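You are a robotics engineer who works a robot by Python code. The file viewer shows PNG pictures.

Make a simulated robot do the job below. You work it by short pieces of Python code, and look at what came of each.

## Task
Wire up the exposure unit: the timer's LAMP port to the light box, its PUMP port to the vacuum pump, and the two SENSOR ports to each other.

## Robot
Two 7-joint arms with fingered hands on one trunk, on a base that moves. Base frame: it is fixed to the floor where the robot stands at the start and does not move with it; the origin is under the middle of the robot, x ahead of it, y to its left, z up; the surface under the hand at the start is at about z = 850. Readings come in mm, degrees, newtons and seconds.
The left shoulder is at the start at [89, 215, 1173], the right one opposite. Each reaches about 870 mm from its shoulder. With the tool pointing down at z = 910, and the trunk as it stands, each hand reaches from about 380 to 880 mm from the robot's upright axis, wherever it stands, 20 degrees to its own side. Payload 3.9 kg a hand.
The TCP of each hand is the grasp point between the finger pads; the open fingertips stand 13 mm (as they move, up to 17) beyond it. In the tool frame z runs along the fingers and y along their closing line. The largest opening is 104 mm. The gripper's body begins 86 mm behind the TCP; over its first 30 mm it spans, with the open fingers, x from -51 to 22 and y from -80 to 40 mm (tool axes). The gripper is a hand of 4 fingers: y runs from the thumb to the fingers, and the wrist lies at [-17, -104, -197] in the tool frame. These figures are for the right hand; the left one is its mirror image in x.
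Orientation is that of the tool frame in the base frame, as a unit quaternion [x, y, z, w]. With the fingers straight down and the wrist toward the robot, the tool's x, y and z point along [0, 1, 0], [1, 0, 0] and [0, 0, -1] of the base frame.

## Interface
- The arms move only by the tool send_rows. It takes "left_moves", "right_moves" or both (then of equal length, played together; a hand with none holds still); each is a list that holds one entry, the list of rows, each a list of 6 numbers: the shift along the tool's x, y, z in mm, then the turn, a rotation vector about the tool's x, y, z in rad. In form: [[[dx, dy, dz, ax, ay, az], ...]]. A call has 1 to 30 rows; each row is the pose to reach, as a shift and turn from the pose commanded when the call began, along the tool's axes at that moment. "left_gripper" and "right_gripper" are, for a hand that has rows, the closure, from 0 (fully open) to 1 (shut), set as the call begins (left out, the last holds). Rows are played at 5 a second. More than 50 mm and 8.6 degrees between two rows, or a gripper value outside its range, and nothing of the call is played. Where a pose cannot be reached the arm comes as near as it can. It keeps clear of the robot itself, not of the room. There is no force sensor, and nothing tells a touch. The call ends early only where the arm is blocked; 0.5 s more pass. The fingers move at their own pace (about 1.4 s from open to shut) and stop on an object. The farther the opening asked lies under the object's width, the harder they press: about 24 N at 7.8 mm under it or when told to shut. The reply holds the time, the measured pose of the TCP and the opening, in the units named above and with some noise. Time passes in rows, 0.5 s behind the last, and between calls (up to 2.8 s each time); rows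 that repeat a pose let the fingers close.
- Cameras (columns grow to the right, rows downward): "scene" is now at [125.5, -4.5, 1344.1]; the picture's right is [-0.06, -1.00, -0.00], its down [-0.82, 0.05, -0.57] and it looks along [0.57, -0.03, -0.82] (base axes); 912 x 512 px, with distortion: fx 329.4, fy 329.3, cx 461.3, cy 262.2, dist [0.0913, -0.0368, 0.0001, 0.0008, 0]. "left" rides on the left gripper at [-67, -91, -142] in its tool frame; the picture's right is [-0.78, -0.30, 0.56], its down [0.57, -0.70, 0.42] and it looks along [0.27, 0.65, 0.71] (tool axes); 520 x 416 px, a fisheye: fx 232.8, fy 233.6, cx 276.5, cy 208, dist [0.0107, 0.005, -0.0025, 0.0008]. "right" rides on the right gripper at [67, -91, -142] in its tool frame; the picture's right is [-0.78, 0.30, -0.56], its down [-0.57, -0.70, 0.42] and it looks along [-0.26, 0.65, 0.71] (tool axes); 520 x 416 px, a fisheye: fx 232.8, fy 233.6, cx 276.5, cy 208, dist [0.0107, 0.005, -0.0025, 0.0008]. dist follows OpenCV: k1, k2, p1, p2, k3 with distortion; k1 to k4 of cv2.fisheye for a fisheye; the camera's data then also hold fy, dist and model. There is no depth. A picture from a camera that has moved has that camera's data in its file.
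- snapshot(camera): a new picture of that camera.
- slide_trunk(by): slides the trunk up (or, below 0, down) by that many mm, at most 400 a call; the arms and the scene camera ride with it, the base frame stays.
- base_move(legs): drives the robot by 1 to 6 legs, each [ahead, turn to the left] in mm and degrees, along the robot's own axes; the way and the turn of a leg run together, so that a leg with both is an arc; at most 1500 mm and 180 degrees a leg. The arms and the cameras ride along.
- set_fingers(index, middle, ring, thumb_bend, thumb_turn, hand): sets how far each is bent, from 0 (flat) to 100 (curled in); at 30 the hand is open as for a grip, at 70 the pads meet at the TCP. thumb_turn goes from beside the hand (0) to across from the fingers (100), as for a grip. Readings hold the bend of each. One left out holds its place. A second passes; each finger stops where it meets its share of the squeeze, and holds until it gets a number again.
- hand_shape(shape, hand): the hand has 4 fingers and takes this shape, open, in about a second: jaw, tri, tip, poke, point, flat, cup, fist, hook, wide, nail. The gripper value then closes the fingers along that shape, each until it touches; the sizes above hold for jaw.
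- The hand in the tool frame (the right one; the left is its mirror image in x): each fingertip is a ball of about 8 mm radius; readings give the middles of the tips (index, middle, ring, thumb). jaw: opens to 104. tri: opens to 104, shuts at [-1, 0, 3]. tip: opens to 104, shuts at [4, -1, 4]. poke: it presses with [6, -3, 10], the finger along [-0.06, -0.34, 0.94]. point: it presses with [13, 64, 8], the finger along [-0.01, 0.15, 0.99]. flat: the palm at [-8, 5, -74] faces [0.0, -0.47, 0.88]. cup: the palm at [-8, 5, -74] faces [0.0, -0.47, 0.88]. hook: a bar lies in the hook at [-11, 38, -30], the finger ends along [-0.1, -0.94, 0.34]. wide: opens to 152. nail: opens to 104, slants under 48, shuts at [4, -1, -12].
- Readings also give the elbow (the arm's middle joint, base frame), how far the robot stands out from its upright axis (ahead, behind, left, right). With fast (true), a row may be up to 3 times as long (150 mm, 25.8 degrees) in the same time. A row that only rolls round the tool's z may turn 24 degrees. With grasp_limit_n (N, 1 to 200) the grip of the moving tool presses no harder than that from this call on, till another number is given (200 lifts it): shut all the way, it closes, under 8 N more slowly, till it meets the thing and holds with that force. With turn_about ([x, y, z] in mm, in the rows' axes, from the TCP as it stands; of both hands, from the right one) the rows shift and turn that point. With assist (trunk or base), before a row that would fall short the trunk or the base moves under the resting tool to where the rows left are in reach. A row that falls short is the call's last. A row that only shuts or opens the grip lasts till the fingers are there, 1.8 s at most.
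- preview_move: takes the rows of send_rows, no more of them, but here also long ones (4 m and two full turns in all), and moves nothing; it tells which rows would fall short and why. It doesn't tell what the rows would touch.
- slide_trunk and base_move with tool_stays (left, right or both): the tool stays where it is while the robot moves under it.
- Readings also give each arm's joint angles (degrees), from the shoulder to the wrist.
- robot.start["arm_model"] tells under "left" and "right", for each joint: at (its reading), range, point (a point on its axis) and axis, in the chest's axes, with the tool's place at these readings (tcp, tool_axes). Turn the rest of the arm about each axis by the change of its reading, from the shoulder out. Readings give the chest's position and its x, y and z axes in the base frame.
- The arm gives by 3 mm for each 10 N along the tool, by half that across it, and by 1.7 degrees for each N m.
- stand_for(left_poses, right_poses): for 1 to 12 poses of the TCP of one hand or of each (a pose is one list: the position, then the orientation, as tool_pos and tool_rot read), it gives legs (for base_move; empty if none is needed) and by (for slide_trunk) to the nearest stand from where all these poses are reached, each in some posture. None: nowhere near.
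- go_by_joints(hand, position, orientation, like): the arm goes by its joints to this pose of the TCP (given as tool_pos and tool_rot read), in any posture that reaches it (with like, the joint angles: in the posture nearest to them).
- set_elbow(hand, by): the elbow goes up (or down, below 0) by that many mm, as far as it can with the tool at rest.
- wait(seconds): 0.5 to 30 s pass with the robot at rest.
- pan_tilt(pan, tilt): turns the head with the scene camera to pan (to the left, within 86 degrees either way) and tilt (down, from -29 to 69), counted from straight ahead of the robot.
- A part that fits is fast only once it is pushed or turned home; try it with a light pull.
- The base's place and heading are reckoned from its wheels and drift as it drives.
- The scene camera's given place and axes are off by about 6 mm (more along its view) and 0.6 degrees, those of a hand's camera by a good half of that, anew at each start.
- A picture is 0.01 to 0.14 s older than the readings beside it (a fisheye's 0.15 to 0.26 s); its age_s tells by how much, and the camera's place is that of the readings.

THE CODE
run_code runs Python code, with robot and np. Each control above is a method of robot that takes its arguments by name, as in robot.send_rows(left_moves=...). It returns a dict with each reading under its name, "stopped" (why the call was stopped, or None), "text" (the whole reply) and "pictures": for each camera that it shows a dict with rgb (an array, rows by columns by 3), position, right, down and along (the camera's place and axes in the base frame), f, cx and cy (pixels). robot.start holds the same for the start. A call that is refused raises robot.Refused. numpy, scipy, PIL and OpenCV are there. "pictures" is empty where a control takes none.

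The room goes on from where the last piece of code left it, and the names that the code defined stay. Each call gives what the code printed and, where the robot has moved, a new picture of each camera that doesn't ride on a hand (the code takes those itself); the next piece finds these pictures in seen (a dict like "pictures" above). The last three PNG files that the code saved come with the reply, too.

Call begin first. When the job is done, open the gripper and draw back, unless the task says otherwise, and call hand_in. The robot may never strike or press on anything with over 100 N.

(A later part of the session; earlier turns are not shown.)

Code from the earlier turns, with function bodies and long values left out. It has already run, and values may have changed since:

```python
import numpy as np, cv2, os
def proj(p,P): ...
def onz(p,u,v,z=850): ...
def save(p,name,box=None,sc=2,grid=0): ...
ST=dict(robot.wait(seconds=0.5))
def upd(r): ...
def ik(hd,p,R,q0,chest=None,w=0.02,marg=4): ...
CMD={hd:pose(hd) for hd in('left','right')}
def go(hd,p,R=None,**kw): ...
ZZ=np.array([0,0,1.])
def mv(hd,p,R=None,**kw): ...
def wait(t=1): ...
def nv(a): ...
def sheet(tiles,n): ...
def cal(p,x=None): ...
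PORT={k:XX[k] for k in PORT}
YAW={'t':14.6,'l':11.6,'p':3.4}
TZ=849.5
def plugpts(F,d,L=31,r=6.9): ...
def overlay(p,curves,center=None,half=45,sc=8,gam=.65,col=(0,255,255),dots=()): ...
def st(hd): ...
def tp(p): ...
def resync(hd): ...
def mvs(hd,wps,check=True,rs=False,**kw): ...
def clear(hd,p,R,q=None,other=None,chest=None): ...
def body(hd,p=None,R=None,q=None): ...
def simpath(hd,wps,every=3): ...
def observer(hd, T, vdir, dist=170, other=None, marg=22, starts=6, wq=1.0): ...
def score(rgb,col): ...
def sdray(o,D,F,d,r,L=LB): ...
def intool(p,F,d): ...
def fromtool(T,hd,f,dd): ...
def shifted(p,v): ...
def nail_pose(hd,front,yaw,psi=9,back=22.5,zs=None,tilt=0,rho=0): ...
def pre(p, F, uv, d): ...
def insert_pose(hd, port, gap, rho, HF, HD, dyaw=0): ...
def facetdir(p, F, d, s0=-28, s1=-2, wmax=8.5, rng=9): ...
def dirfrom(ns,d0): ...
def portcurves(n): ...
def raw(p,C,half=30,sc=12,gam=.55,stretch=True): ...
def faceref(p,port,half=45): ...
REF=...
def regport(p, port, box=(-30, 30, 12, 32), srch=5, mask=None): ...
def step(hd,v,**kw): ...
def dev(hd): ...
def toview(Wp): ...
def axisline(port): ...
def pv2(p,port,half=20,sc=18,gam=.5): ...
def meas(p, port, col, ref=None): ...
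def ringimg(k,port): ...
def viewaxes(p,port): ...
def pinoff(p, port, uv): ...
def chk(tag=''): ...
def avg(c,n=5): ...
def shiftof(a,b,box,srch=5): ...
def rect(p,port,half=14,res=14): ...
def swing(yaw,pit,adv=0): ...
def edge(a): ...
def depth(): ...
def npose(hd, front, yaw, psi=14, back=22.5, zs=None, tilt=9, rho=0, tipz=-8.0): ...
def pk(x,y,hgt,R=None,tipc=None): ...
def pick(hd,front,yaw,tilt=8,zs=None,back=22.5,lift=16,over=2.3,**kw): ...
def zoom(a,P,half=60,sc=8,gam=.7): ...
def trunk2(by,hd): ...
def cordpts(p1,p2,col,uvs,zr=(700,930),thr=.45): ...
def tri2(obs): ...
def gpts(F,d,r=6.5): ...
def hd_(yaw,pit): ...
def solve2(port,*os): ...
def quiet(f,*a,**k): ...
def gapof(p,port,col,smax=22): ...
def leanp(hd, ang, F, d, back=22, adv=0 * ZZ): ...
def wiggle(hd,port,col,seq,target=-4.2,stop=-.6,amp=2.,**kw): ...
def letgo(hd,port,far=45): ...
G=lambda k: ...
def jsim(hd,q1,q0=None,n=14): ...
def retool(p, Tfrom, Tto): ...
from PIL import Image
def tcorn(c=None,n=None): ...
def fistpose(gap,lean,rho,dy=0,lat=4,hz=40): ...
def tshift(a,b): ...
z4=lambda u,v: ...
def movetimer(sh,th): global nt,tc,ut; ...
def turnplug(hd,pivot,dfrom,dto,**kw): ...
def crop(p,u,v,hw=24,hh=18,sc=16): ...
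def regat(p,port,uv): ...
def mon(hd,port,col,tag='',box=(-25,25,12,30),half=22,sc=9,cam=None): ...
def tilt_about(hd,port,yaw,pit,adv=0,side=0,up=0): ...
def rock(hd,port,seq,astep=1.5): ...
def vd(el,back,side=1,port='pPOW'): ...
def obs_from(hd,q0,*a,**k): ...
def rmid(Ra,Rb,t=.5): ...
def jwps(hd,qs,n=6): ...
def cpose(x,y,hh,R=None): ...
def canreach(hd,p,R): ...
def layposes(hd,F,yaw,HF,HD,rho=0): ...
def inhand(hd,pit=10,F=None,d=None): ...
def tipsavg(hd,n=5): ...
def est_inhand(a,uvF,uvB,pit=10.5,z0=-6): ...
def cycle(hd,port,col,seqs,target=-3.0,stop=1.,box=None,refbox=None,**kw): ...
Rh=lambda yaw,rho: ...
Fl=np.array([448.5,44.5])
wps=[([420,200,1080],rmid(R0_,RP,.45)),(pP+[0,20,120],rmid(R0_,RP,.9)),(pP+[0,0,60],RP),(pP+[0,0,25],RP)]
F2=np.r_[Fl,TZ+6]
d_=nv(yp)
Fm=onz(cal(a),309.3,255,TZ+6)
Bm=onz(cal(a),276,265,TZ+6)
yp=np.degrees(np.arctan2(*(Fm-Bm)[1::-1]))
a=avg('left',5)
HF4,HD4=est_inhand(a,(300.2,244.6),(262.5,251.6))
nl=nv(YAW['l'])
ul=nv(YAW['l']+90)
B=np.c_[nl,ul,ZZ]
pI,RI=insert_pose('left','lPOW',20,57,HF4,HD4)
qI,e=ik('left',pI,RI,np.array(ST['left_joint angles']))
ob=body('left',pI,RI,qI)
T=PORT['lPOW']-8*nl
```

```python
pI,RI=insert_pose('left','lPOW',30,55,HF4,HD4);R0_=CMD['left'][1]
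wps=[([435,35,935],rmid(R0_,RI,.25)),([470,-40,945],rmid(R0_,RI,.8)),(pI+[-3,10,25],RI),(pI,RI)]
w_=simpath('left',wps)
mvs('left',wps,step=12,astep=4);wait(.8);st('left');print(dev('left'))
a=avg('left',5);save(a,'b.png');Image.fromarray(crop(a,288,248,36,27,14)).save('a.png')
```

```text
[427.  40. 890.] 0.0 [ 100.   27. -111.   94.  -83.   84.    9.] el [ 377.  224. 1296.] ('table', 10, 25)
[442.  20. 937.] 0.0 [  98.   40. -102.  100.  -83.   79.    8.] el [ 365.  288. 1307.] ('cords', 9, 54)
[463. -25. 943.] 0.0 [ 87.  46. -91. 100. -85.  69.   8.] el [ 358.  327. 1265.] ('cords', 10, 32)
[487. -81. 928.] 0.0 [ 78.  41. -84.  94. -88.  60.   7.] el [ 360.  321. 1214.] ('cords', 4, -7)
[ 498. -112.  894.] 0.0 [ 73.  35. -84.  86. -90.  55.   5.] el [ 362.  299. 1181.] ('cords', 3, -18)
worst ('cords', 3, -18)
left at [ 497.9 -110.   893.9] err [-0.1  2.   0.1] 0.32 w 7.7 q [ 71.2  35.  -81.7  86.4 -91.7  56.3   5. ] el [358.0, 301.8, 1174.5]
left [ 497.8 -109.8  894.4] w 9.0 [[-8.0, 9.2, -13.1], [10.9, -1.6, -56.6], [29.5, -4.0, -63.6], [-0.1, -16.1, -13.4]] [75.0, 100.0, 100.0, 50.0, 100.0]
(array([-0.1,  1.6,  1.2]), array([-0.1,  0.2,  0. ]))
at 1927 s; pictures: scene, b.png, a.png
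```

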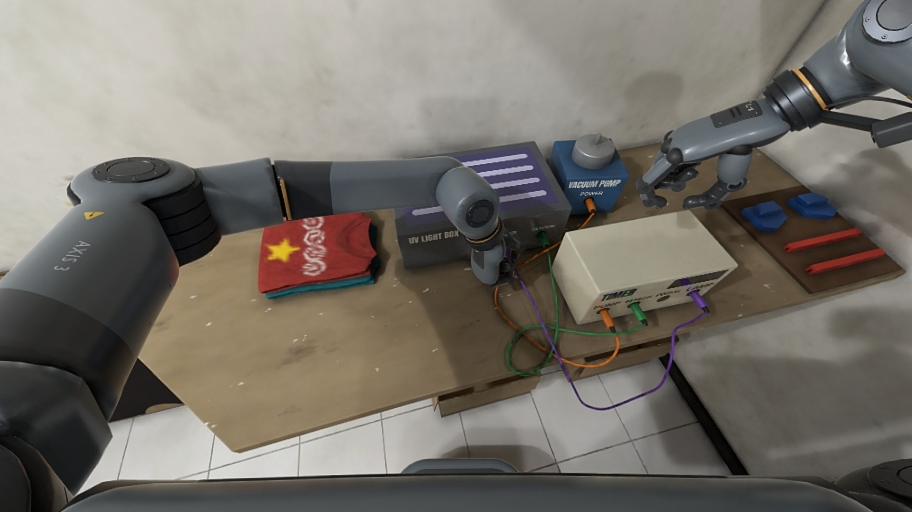

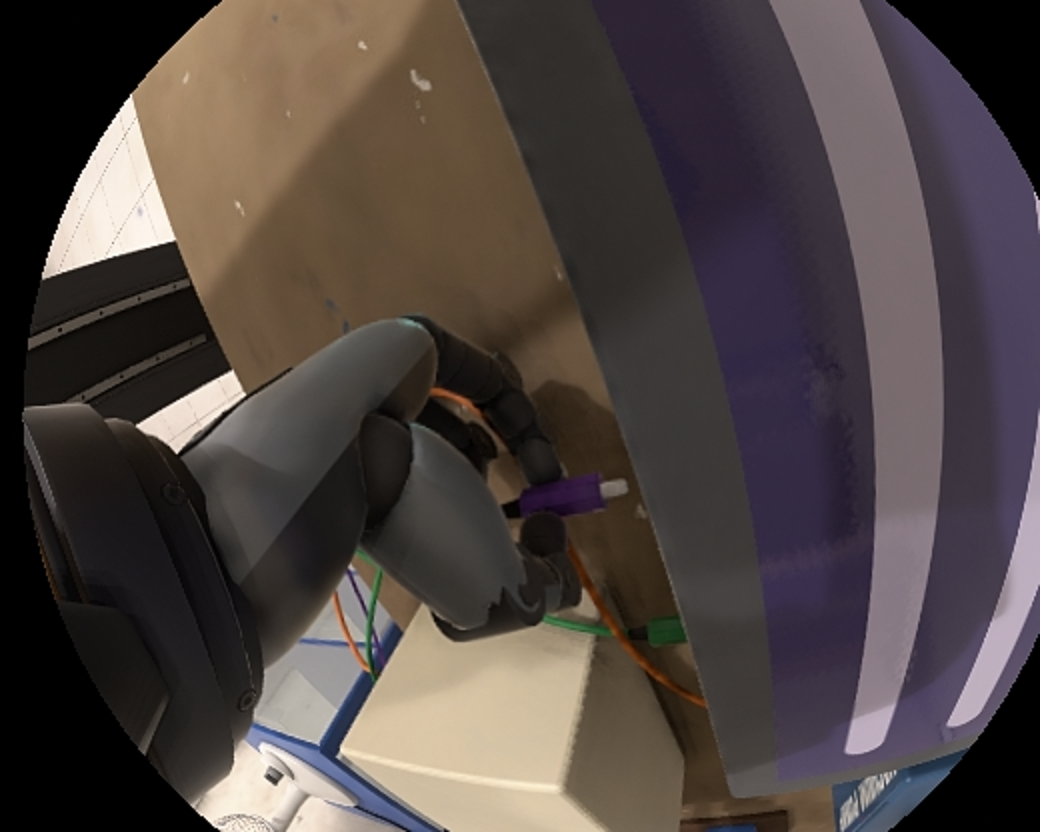

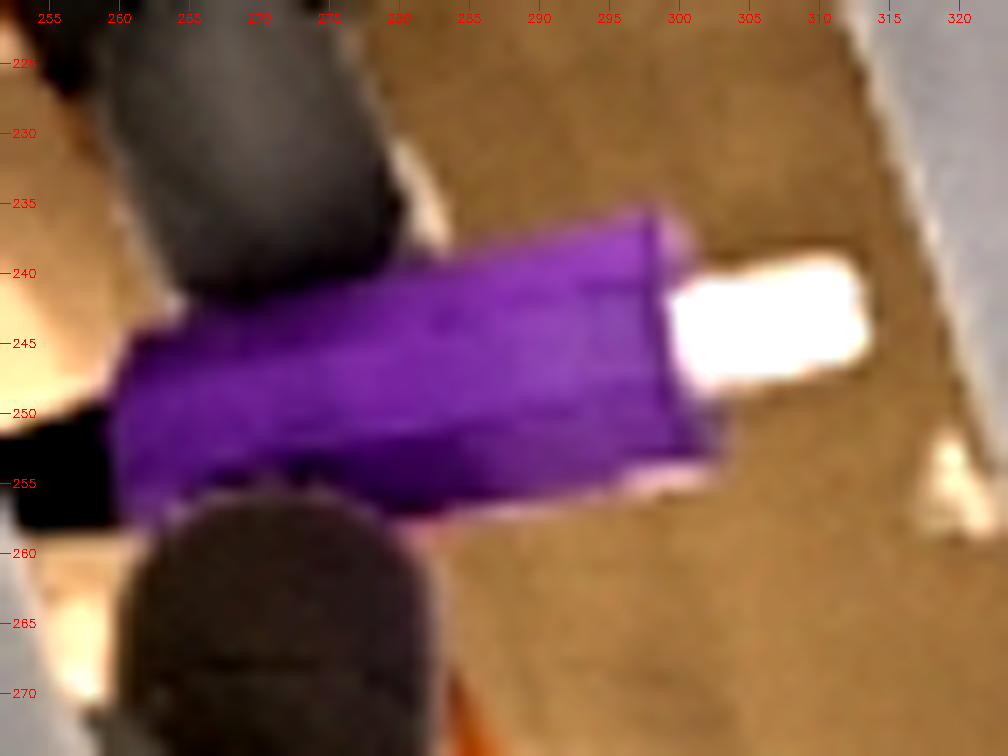

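```python
upd(robot.hand_shape(shape='fist',hand='right'));resync('right')
pI,RI=insert_pose('left','lPOW',14,55,HF4,HD4);qI,e=ik('left',pI,RI,np.array(ST['left_joint angles']));ob=body('left',pI,RI,qI)
print('top');oT=obs_from('right',[53,48,-49,101,72,-55,-53],T,vd(72,8,-1,'lPOW'),dist=175,other=ob,starts=1)
print('side');oS=obs_from('right',[34,52,-28,97,110,-44,-104],T,vd(32,10,-1,'lPOW'),dist=175,other=ob,starts=1)
pT2,RT2,qT2=oT[0];pS2,RS2,qS2=oS[0]
print(canreach('right',pT2,RT2),canreach('right',pS2,RS2))
R0_=CMD['right'][1]
wps=[([540,-230,1090],rmid(R0_,RT2,.5)),(pT2+[0,-40,50],RT2),(pT2+[0,0,4],RT2)]
w_=simpath('right',wps)
```

```text
top
6.7 [ 52.  49. -50. 103.  64. -55. -46.] tcp [662. -81. 998.] uv [111. 143.] dist 201 [-0.08 -0.33  0.94] ('light', 10, 21)
side
11.0 [  33.   49.  -26.   96.  109.  -47. -104.] tcp [ 660. -117. 1000.] uv [140. 106.] dist 199 [ 0.03 -0.83  0.56] ('timer', 11, 18)
legs: [] by: 0.0 legs: [] by: 0.0
[ 474. -275. 1090.] 0.0 [ 25.  87. -10. 118. 118. -77. -38.] el [ 150. -505. 1230.] ('fan', 15, 99)
[ 540. -230. 1090.] 0.0 [ 42.  81. -27. 118. 105. -68. -43.] el [ 195. -490. 1226.] ('timer', 10, 107)
[ 601. -175. 1069.] 0.0 [ 53.  72. -43. 114.  90. -60. -45.] el [ 245. -463. 1214.] ('other', 3, 86)
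[ 662. -121. 1048.] 0.0 [ 59.  61. -52. 106.  76. -53. -48.] el [ 290. -424. 1193.] ('light', 10, 71)
[ 662.  -81. 1002.] 0.0 [ 57.  53. -56. 104.  67. -50. -43.] el [ 304. -401. 1164.] ('light', 10, 25)
worst ('light', 10, 25)
at 1929 s; pictures: scene
```

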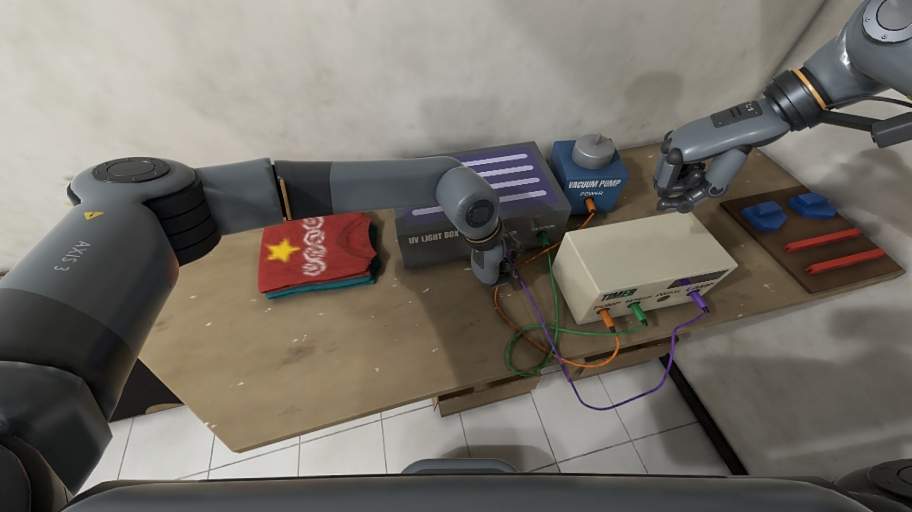

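```python
mvs('right',wps,step=22,astep=5)
pI,RI=insert_pose('left','lPOW',16,55,HF4,HD4);go('left',pI,RI,step=2.5,verbose=False);wait(1);print(dev('left'))
a1=avg('right',6);q1=regport(a1,'lPOW',box=(-25,25,12,30))
Image.fromarray(np.hstack([pv2(q1,'lPOW',half=25,sc=14),raw(q1,PORT['lPOW']-20*nl,half=50,sc=7)])).save('a.png');save(a1,'b.png')
```

```text
right at [ 657.6  -78.7 1002.4] err [-4.6  1.9  0.4] 0.77 w 0.2 q [ 51.3  49.4 -48.4 104.3  63.6 -56.2 -46. ] el [299.5, -391.9, 1135.1]
(array([0.1, 2.7, 0.3]), array([-0.1,  0.2,  0. ]))
port px [119.58 157.73] shift [ 0.75 -0.47] ncc 0.85
at 1935 s; pictures: scene, a.png, b.png
```

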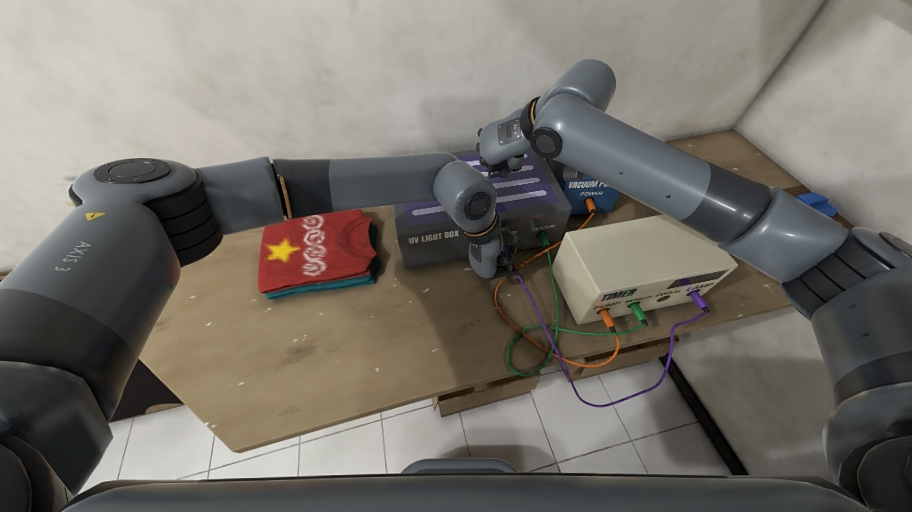

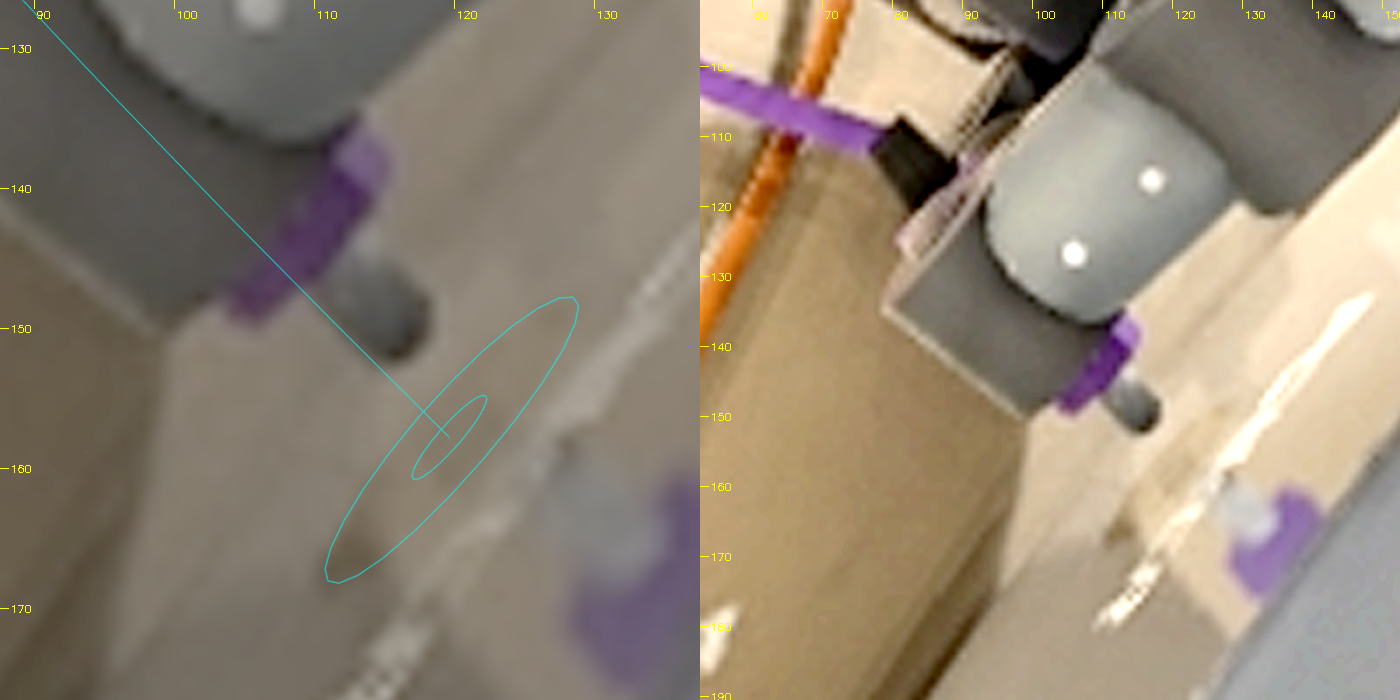

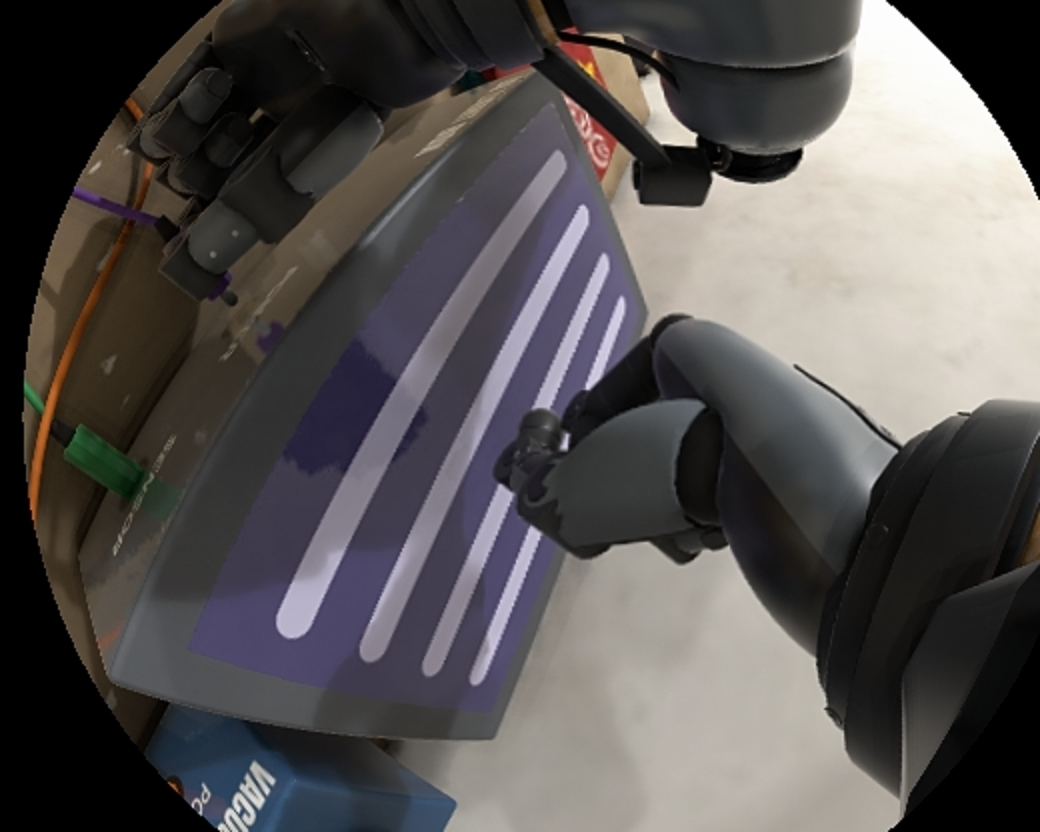

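```python
Image.fromarray(np.hstack([crop(a1,114,149,18,18,18),crop(a1,86,116,18,18,18)])).save('c.png')
o1=pinoff(q1,'lPOW',(116.2,150.1));o1b=pinoff(q1,'lPOW',(79.2,110.6))
wps=[(pT2+[0,-10,26],RT2),(pS2+[0,0,26],RS2),(pS2,RS2)]
w_=simpath('right',wps,every=3)
if w_[2]>=8:
    mvs('right',wps,step=12,astep=4);wait(1)
    a2=avg('right',6);q2=regport(a2,'lPOW',box=(-25,25,12,30))
    Image.fromarray(np.hstack([pv2(q2,'lPOW',half=25,sc=14),overlay(q2,axisline('lPOW'),center=PORT['lPOW']-28*nl,half=50,sc=7)])).save('a.png')
```

```text
offset -2.52 along (left,up) [-0.95 -0.3 ] out 6.5
offset -2.76 along (left,up) [-0.95 -0.3 ] out 53.1
[ 662.  -91. 1024.] 0.0 [ 57.  55. -53. 105.  69. -53. -45.] el [ 301. -405. 1169.] ('other', 3, 40)
[ 661. -106. 1025.] 0.0 [ 37.  48. -28. 104.  84. -51. -76.] el [ 255. -409. 1091.] ('light', 9, 51)
[ 660. -117. 1000.] 0.0 [  27.   34.  -11.   96.   93.  -61. -100.] el [ 232. -369. 1029.] ('timer', 11, 18)
worst ('timer', 11, 18)
right at [ 659.  -117.9 1000.3] err [-1.4 -1.4  0.7] 0.53 w 0.2 q [  32.9   50.4  -26.1   96.3  109.9  -47.2 -104. ] el [242.9, -420.9, 1086.4]
port px [143.66 121.72] shift [0.46 0.18] ncc 0.84
at 1939 s; pictures: scene, c.png, a.png
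```

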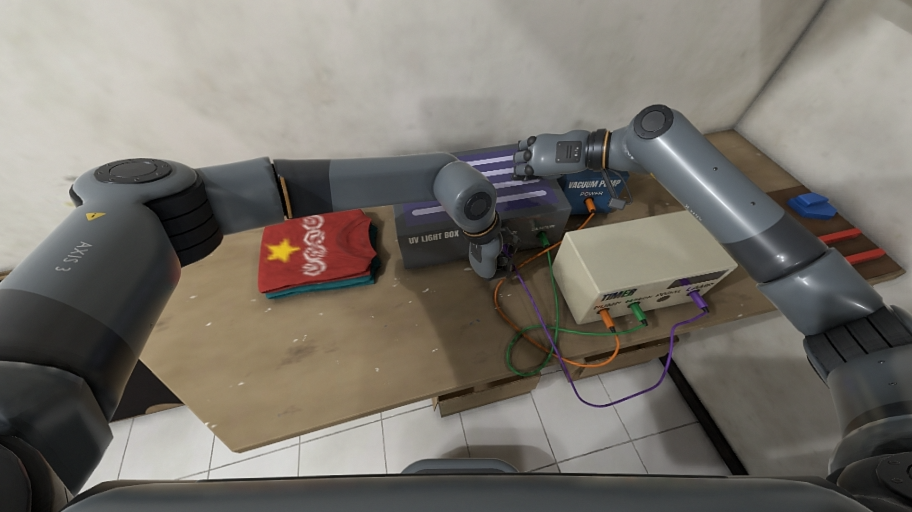

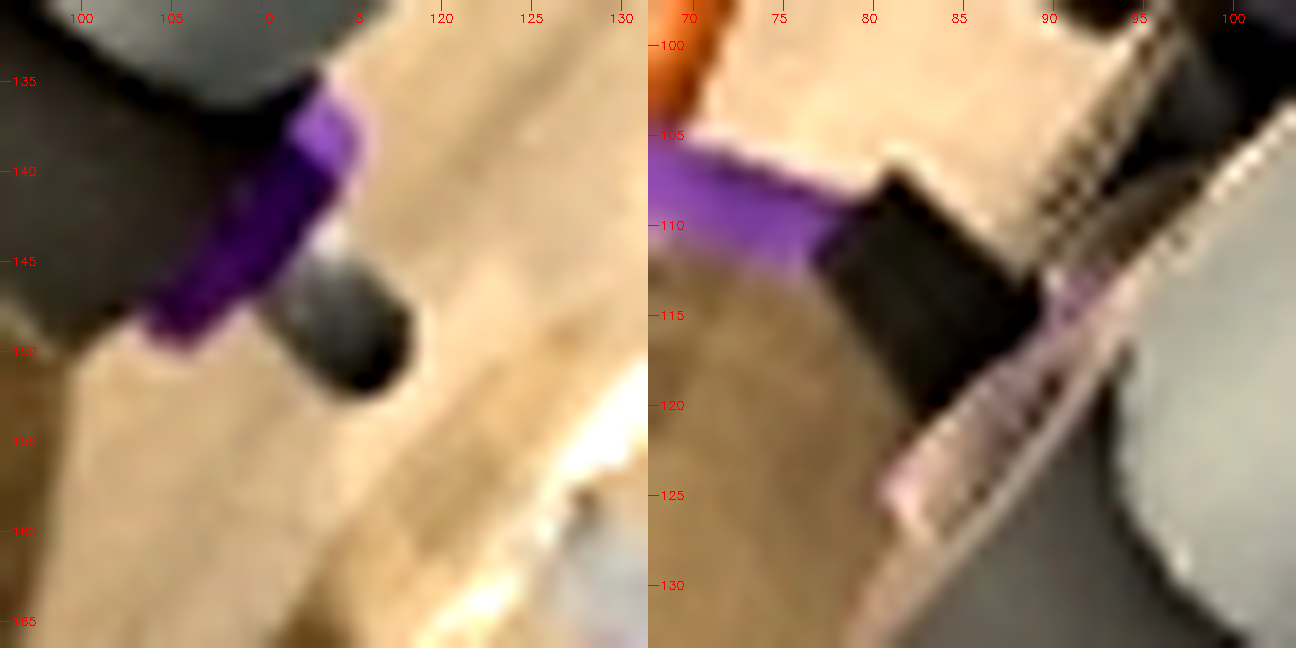

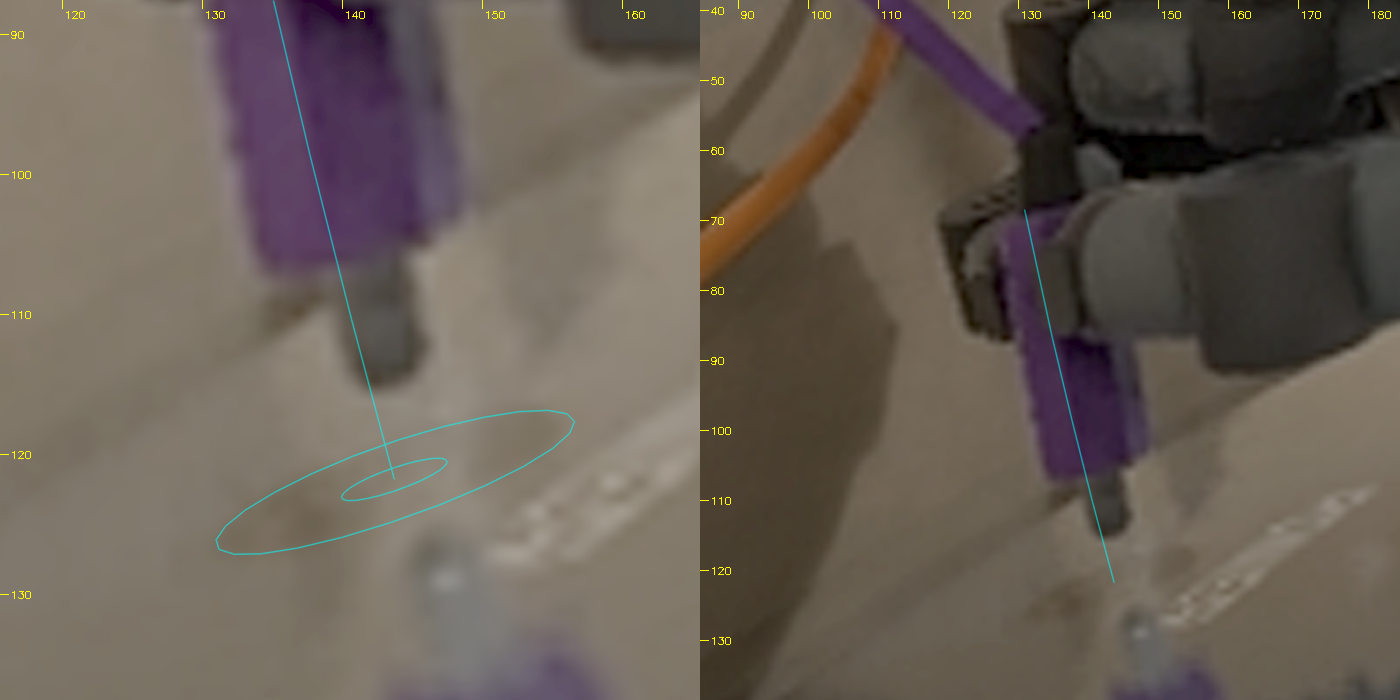

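```python
Image.fromarray(np.hstack([crop(a2,142,108,18,18,18),crop(a2,135,68,18,18,18)])).save('c.png')
o1=pinoff(q1,'lPOW',(115.6,149.7));o1b=pinoff(q1,'lPOW',(79.1,109.8))
o2=pinoff(q2,'lPOW',(142.9,112.3));o2s=pinoff(q2,'lPOW',(140.8,101));o2b=pinoff(q2,'lPOW',(133.6,61))
cor=solve2('lPOW',o1,o2);corb=solve2('lPOW',o1b,o2b)
al=avg('left',5);F,d=fromtool(tp(al),'left',HF4,HD4);print('model',(F-PORT['lPOW'])@B,np.degrees(d@B))
Fs=PORT['lPOW']-16*nl+cor
nA=facetdir(q2,Fs,nl,s0=-14,s1=-1);nA2=facetdir(q2,Fs,nl,s0=-28,s1=-1);nC=facetdir(al,F,d,s0=-14,s1=-1)
for S_ in([nA,nC],[nA2,nC]): print(np.round(np.degrees(dirfrom(S_,nl)@B),1))
print('from points',np.degrees((cor-corb)@B/46))
```

```text
offset -2.4 along (left,up) [-0.95 -0.3 ] out 7.1
offset -3.12 along (left,up) [-0.95 -0.3 ] out 53.6
offset -1.41 along (left,up) [-0.56 -0.83] out 7.5
offset -2.03 along (left,up) [-0.56 -0.83] out 16.9
offset -3.24 along (left,up) [-0.56 -0.83] out 50.3
pin is left 2.52 up -0.01
pin is left 2.60 up 2.16
model [-15.6   3.4  -0.3] [57.3  0.  -0.2]
  facet turn 2.25 peak 1.35
  facet turn 5.5 peak 1.54
  facet turn -1.0 peak 1.2
[57.2 -0.3 -2.5]
[57.  -2.  -5.3]
from points [ 0.  -0.1 -2.7]
at 1939 s; pictures: c.png
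```

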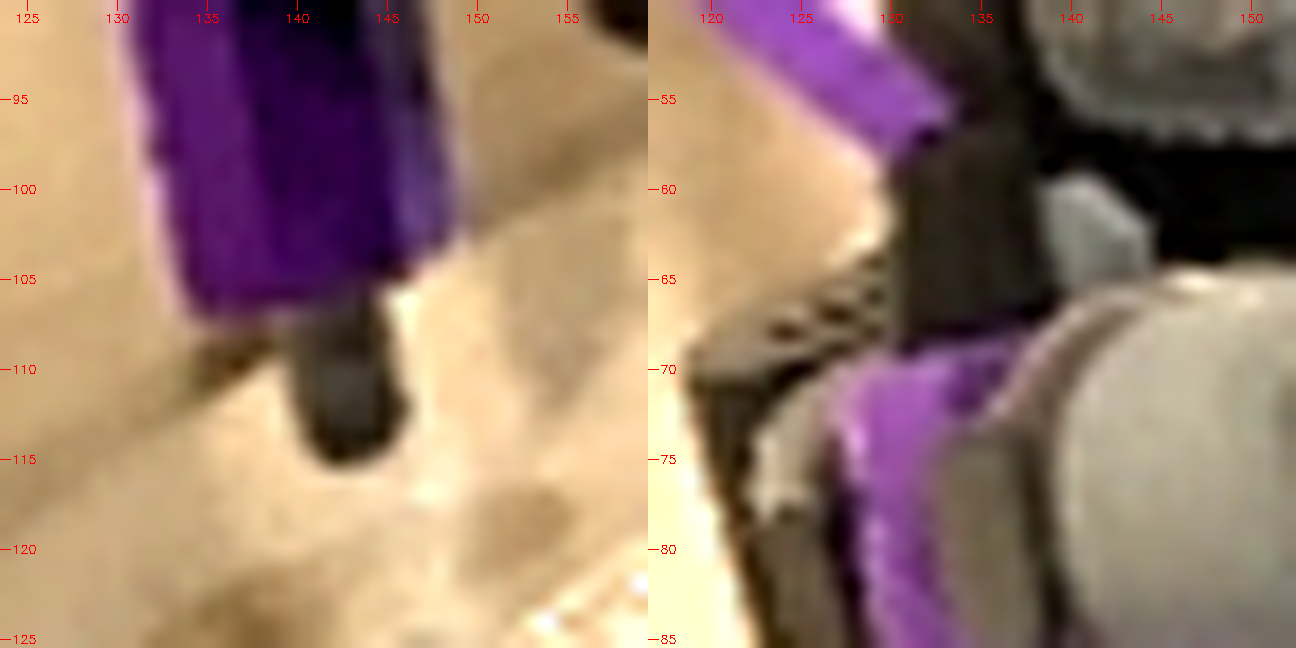

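```python
resync_off=dev('left')[0]
tip=PORT['lPOW']-7*nl+cor
dfrom=nl+np.tan(np.radians(-3.1))*ZZ+np.tan(np.radians(-.2))*ul
turnplug('left',tip-resync_off,dfrom,nl)
step('left',-cor+3*nl,step=1.);wait(1);print(dev('left'))
a2=avg('right',6);q2=regport(a2,'lPOW',box=(-25,25,12,30))
mvs('right',[(pS2+[0,0,26],RS2),(pT2+[0,-10,26],RT2),(pT2+[0,0,4],RT2)],step=12,astep=4,verbose=False);wait(1)
a1=avg('right',6);q1=regport(a1,'lPOW',box=(-25,25,12,30))
Image.fromarray(np.hstack([pv2(q2,'lPOW',half=20,sc=16),pv2(q1,'lPOW',half=20,sc=16)])).save('a.png')
c2=proj(cal(q2),PORT['lPOW']-7*nl).astype(int);c1=proj(cal(q1),PORT['lPOW']-7*nl).astype(int);b2=proj(cal(q2),PORT['lPOW']-47*nl).astype(int);b1=proj(cal(q1),PORT['lPOW']-47*nl).astype(int)
Image.fromarray(sheet([crop(a2,*c2,16,14,18),crop(a1,*c1,16,14,18),crop(a2,*b2,16,14,18),crop(a1,*b1,16,14,18)],2)).save('c.png')
```

```text
(array([ 1.3,  1.5, -0. ]), array([-0.3, -0.2, -0.2]))
port px [143.93 121.4 ] shift [ 0.59 -0.01] ncc 0.87
port px [119.42 154.92] shift [ 0.16 -0.61] ncc 0.89
at 1947 s; pictures: scene, a.png, c.png
```

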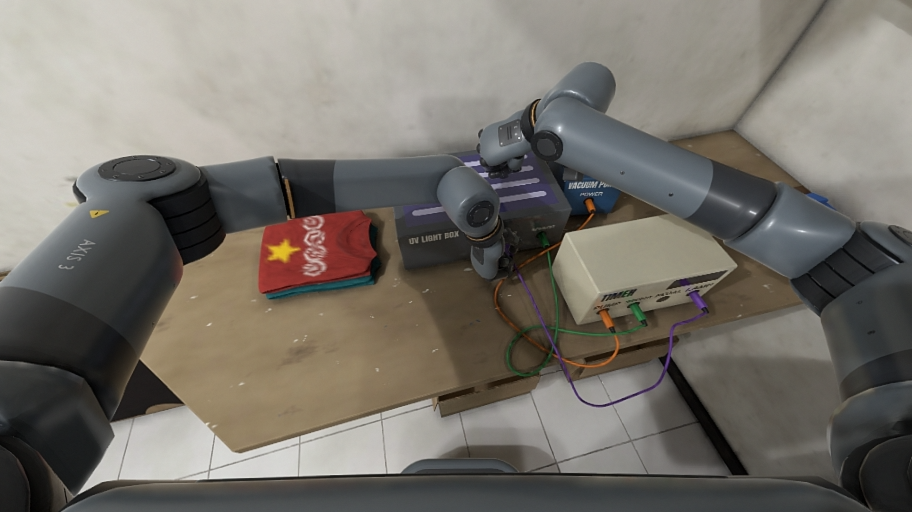

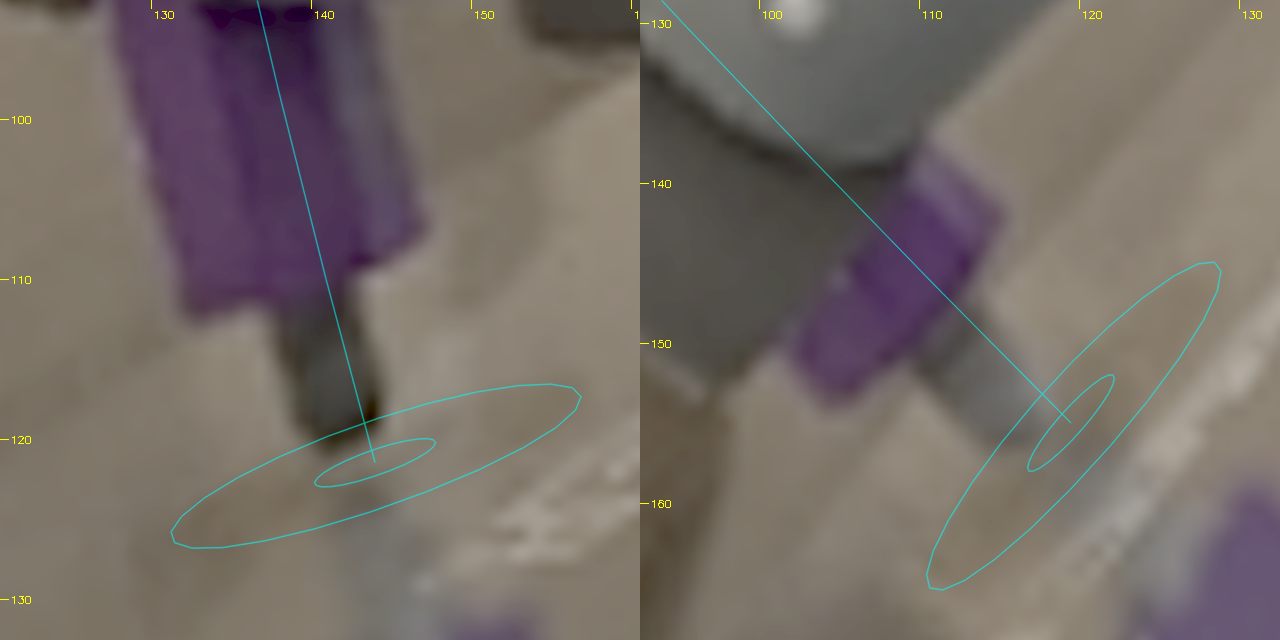

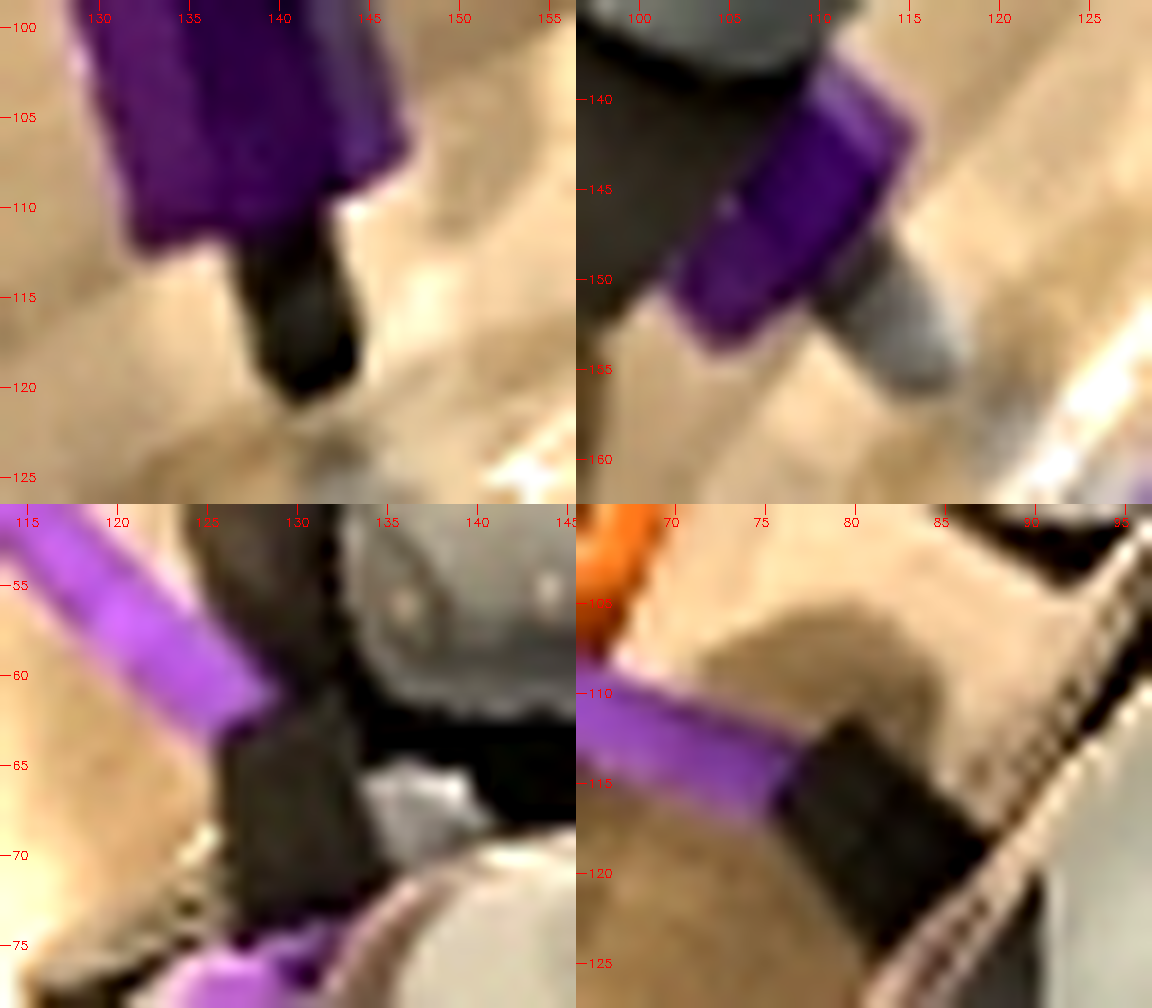

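```python
o1=pinoff(q1,'lPOW',(114.4,153.2));o1b=pinoff(q1,'lPOW',(77.8,113.8))
o2=pinoff(q2,'lPOW',(141.4,117));o2b=pinoff(q2,'lPOW',(129.9,66.5))
cor=solve2('lPOW',o1,o2);corb=solve2('lPOW',o1b,o2b);print('dir',np.degrees((cor-corb)@B/46))
step('left',-cor*.85,step=1.);wait(1)
a1=avg('right',6);q1=regport(a1,'lPOW',box=(-25,25,12,30))
mvs('right',[(pT2+[0,-10,26],RT2),(pS2+[0,0,26],RS2),(pS2,RS2)],step=12,astep=4,verbose=False);wait(1)
a2=avg('right',6);q2=regport(a2,'lPOW',box=(-25,25,12,30))
Image.fromarray(np.hstack([pv2(q2,'lPOW',half=20,sc=16),pv2(q1,'lPOW',half=20,sc=16)])).save('a.png')
c2=proj(cal(q2),PORT['lPOW']-7*nl).astype(int);c1=proj(cal(q1),PORT['lPOW']-7*nl).astype(int)
Image.fromarray(sheet([crop(a2,*c2,16,14,18),crop(a1,*c1,16,14,18)],2)).save('c.png')
```

```text
offset 1.93 along (left,up) [-0.95 -0.31] out 4.2
offset 1.43 along (left,up) [-0.95 -0.31] out 50.0
offset 1.07 along (left,up) [-0.56 -0.83] out 4.1
offset 0.74 along (left,up) [-0.56 -0.83] out 46.6
pin is left -2.07 up 0.12
pin is left -1.56 up 0.17
dir [-0.  -0.6 -0.1]
port px [119.49 154.8 ] shift [ 0.24 -0.72] ncc 0.91
port px [143.39 121.61] shift [ 1.84 -1.5 ] ncc 0.86
at 1953 s; pictures: scene, a.png, c.png
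```

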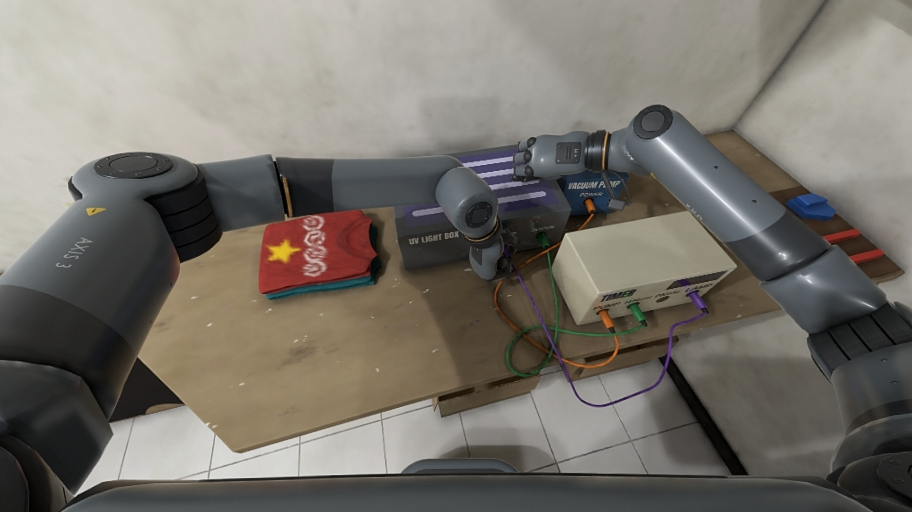

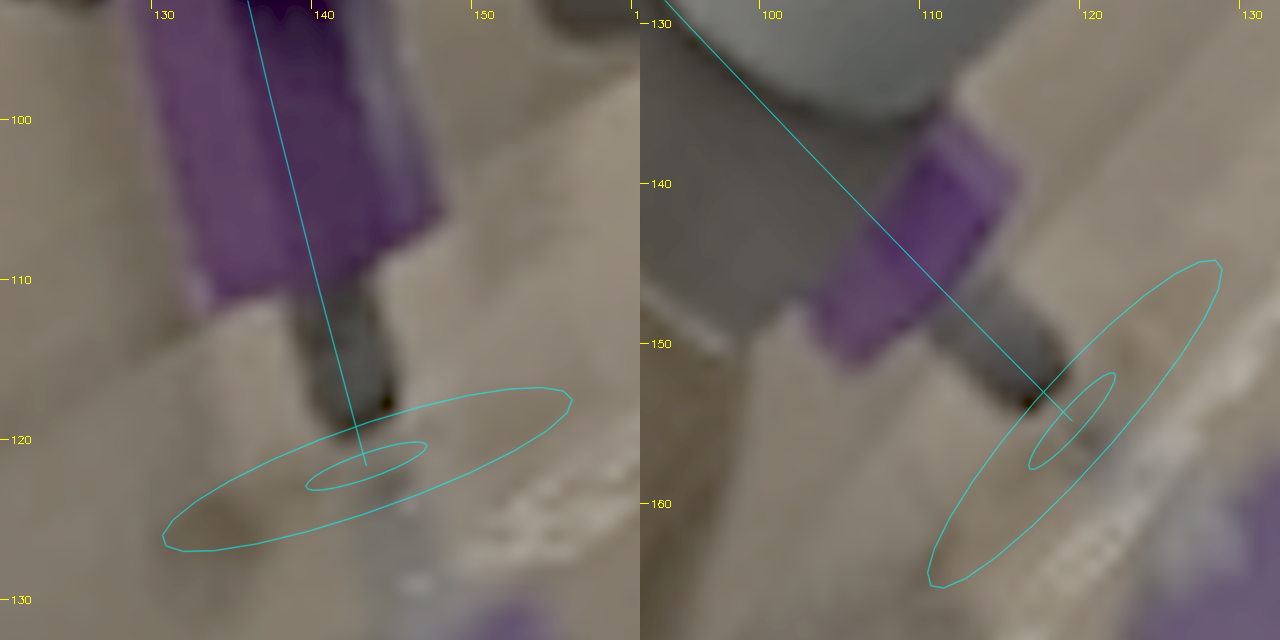

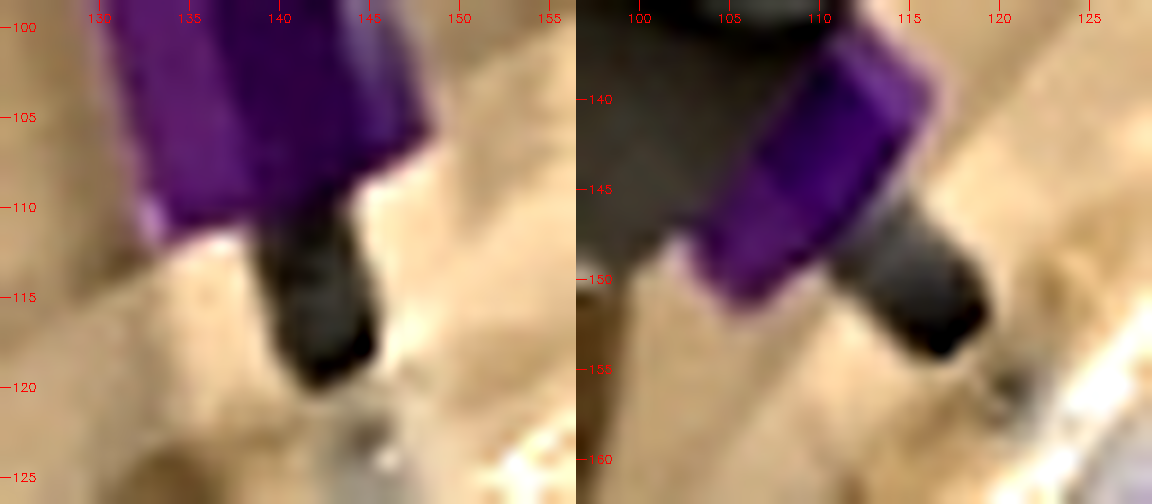

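```python
o1=pinoff(q1,'lPOW',(115.9,150.9));o2=pinoff(q2,'lPOW',(142.4,116));cor=solve2('lPOW',o1,o2)
save(a2,'b.png',(0,0,330,330),3,grid=20)
aRef=a2;uvRef=proj(cal(q2),PORT['lPOW'])
step('left',-cor*.7,step=1.);wait(.6)
D0=(dev('left')[0]+dev('left')[0]+dev('left')[0])/3;ims=[];print(D0)
mon('left','lPOW','p','start')
for k in(2.5,2,2,1.5):
    step('left',k*nl,step=1.);g_,d_=mon('left','lPOW','p','+%g'%k)
    if d_<-2.2: break
Image.fromarray(sheet(ims,3)).save('a.png')
```

```text
offset -0.17 along (left,up) [-0.95 -0.31] out 4.5
offset -0.42 along (left,up) [-0.56 -0.83] out 4.6
pin is left 0.02 up 0.50
[0.3 2.4 1.7]
start gap (9.8, 0.6) | give along -0.0 side -0.0 up 0.1 | port px 143.7 121.4
+2.5 gap (7.8, 1.2) | give along 0.9 side -0.8 up -1.6 | port px 143.7 121.3
+2 gap (7.6, 0.5) | give along -0.5 side 0.1 up -2.3 | port px 143.5 122.0
+2 gap (6.8, 0.3) | give along -1.3 side -0.8 up -1.5 | port px 143.4 122.3
+1.5 gap (6.8, 0.3) | give along -2.8 side -0.8 up -1.5 | port px 143.4 122.3
at 1960 s; pictures: scene, b.png, a.png
```

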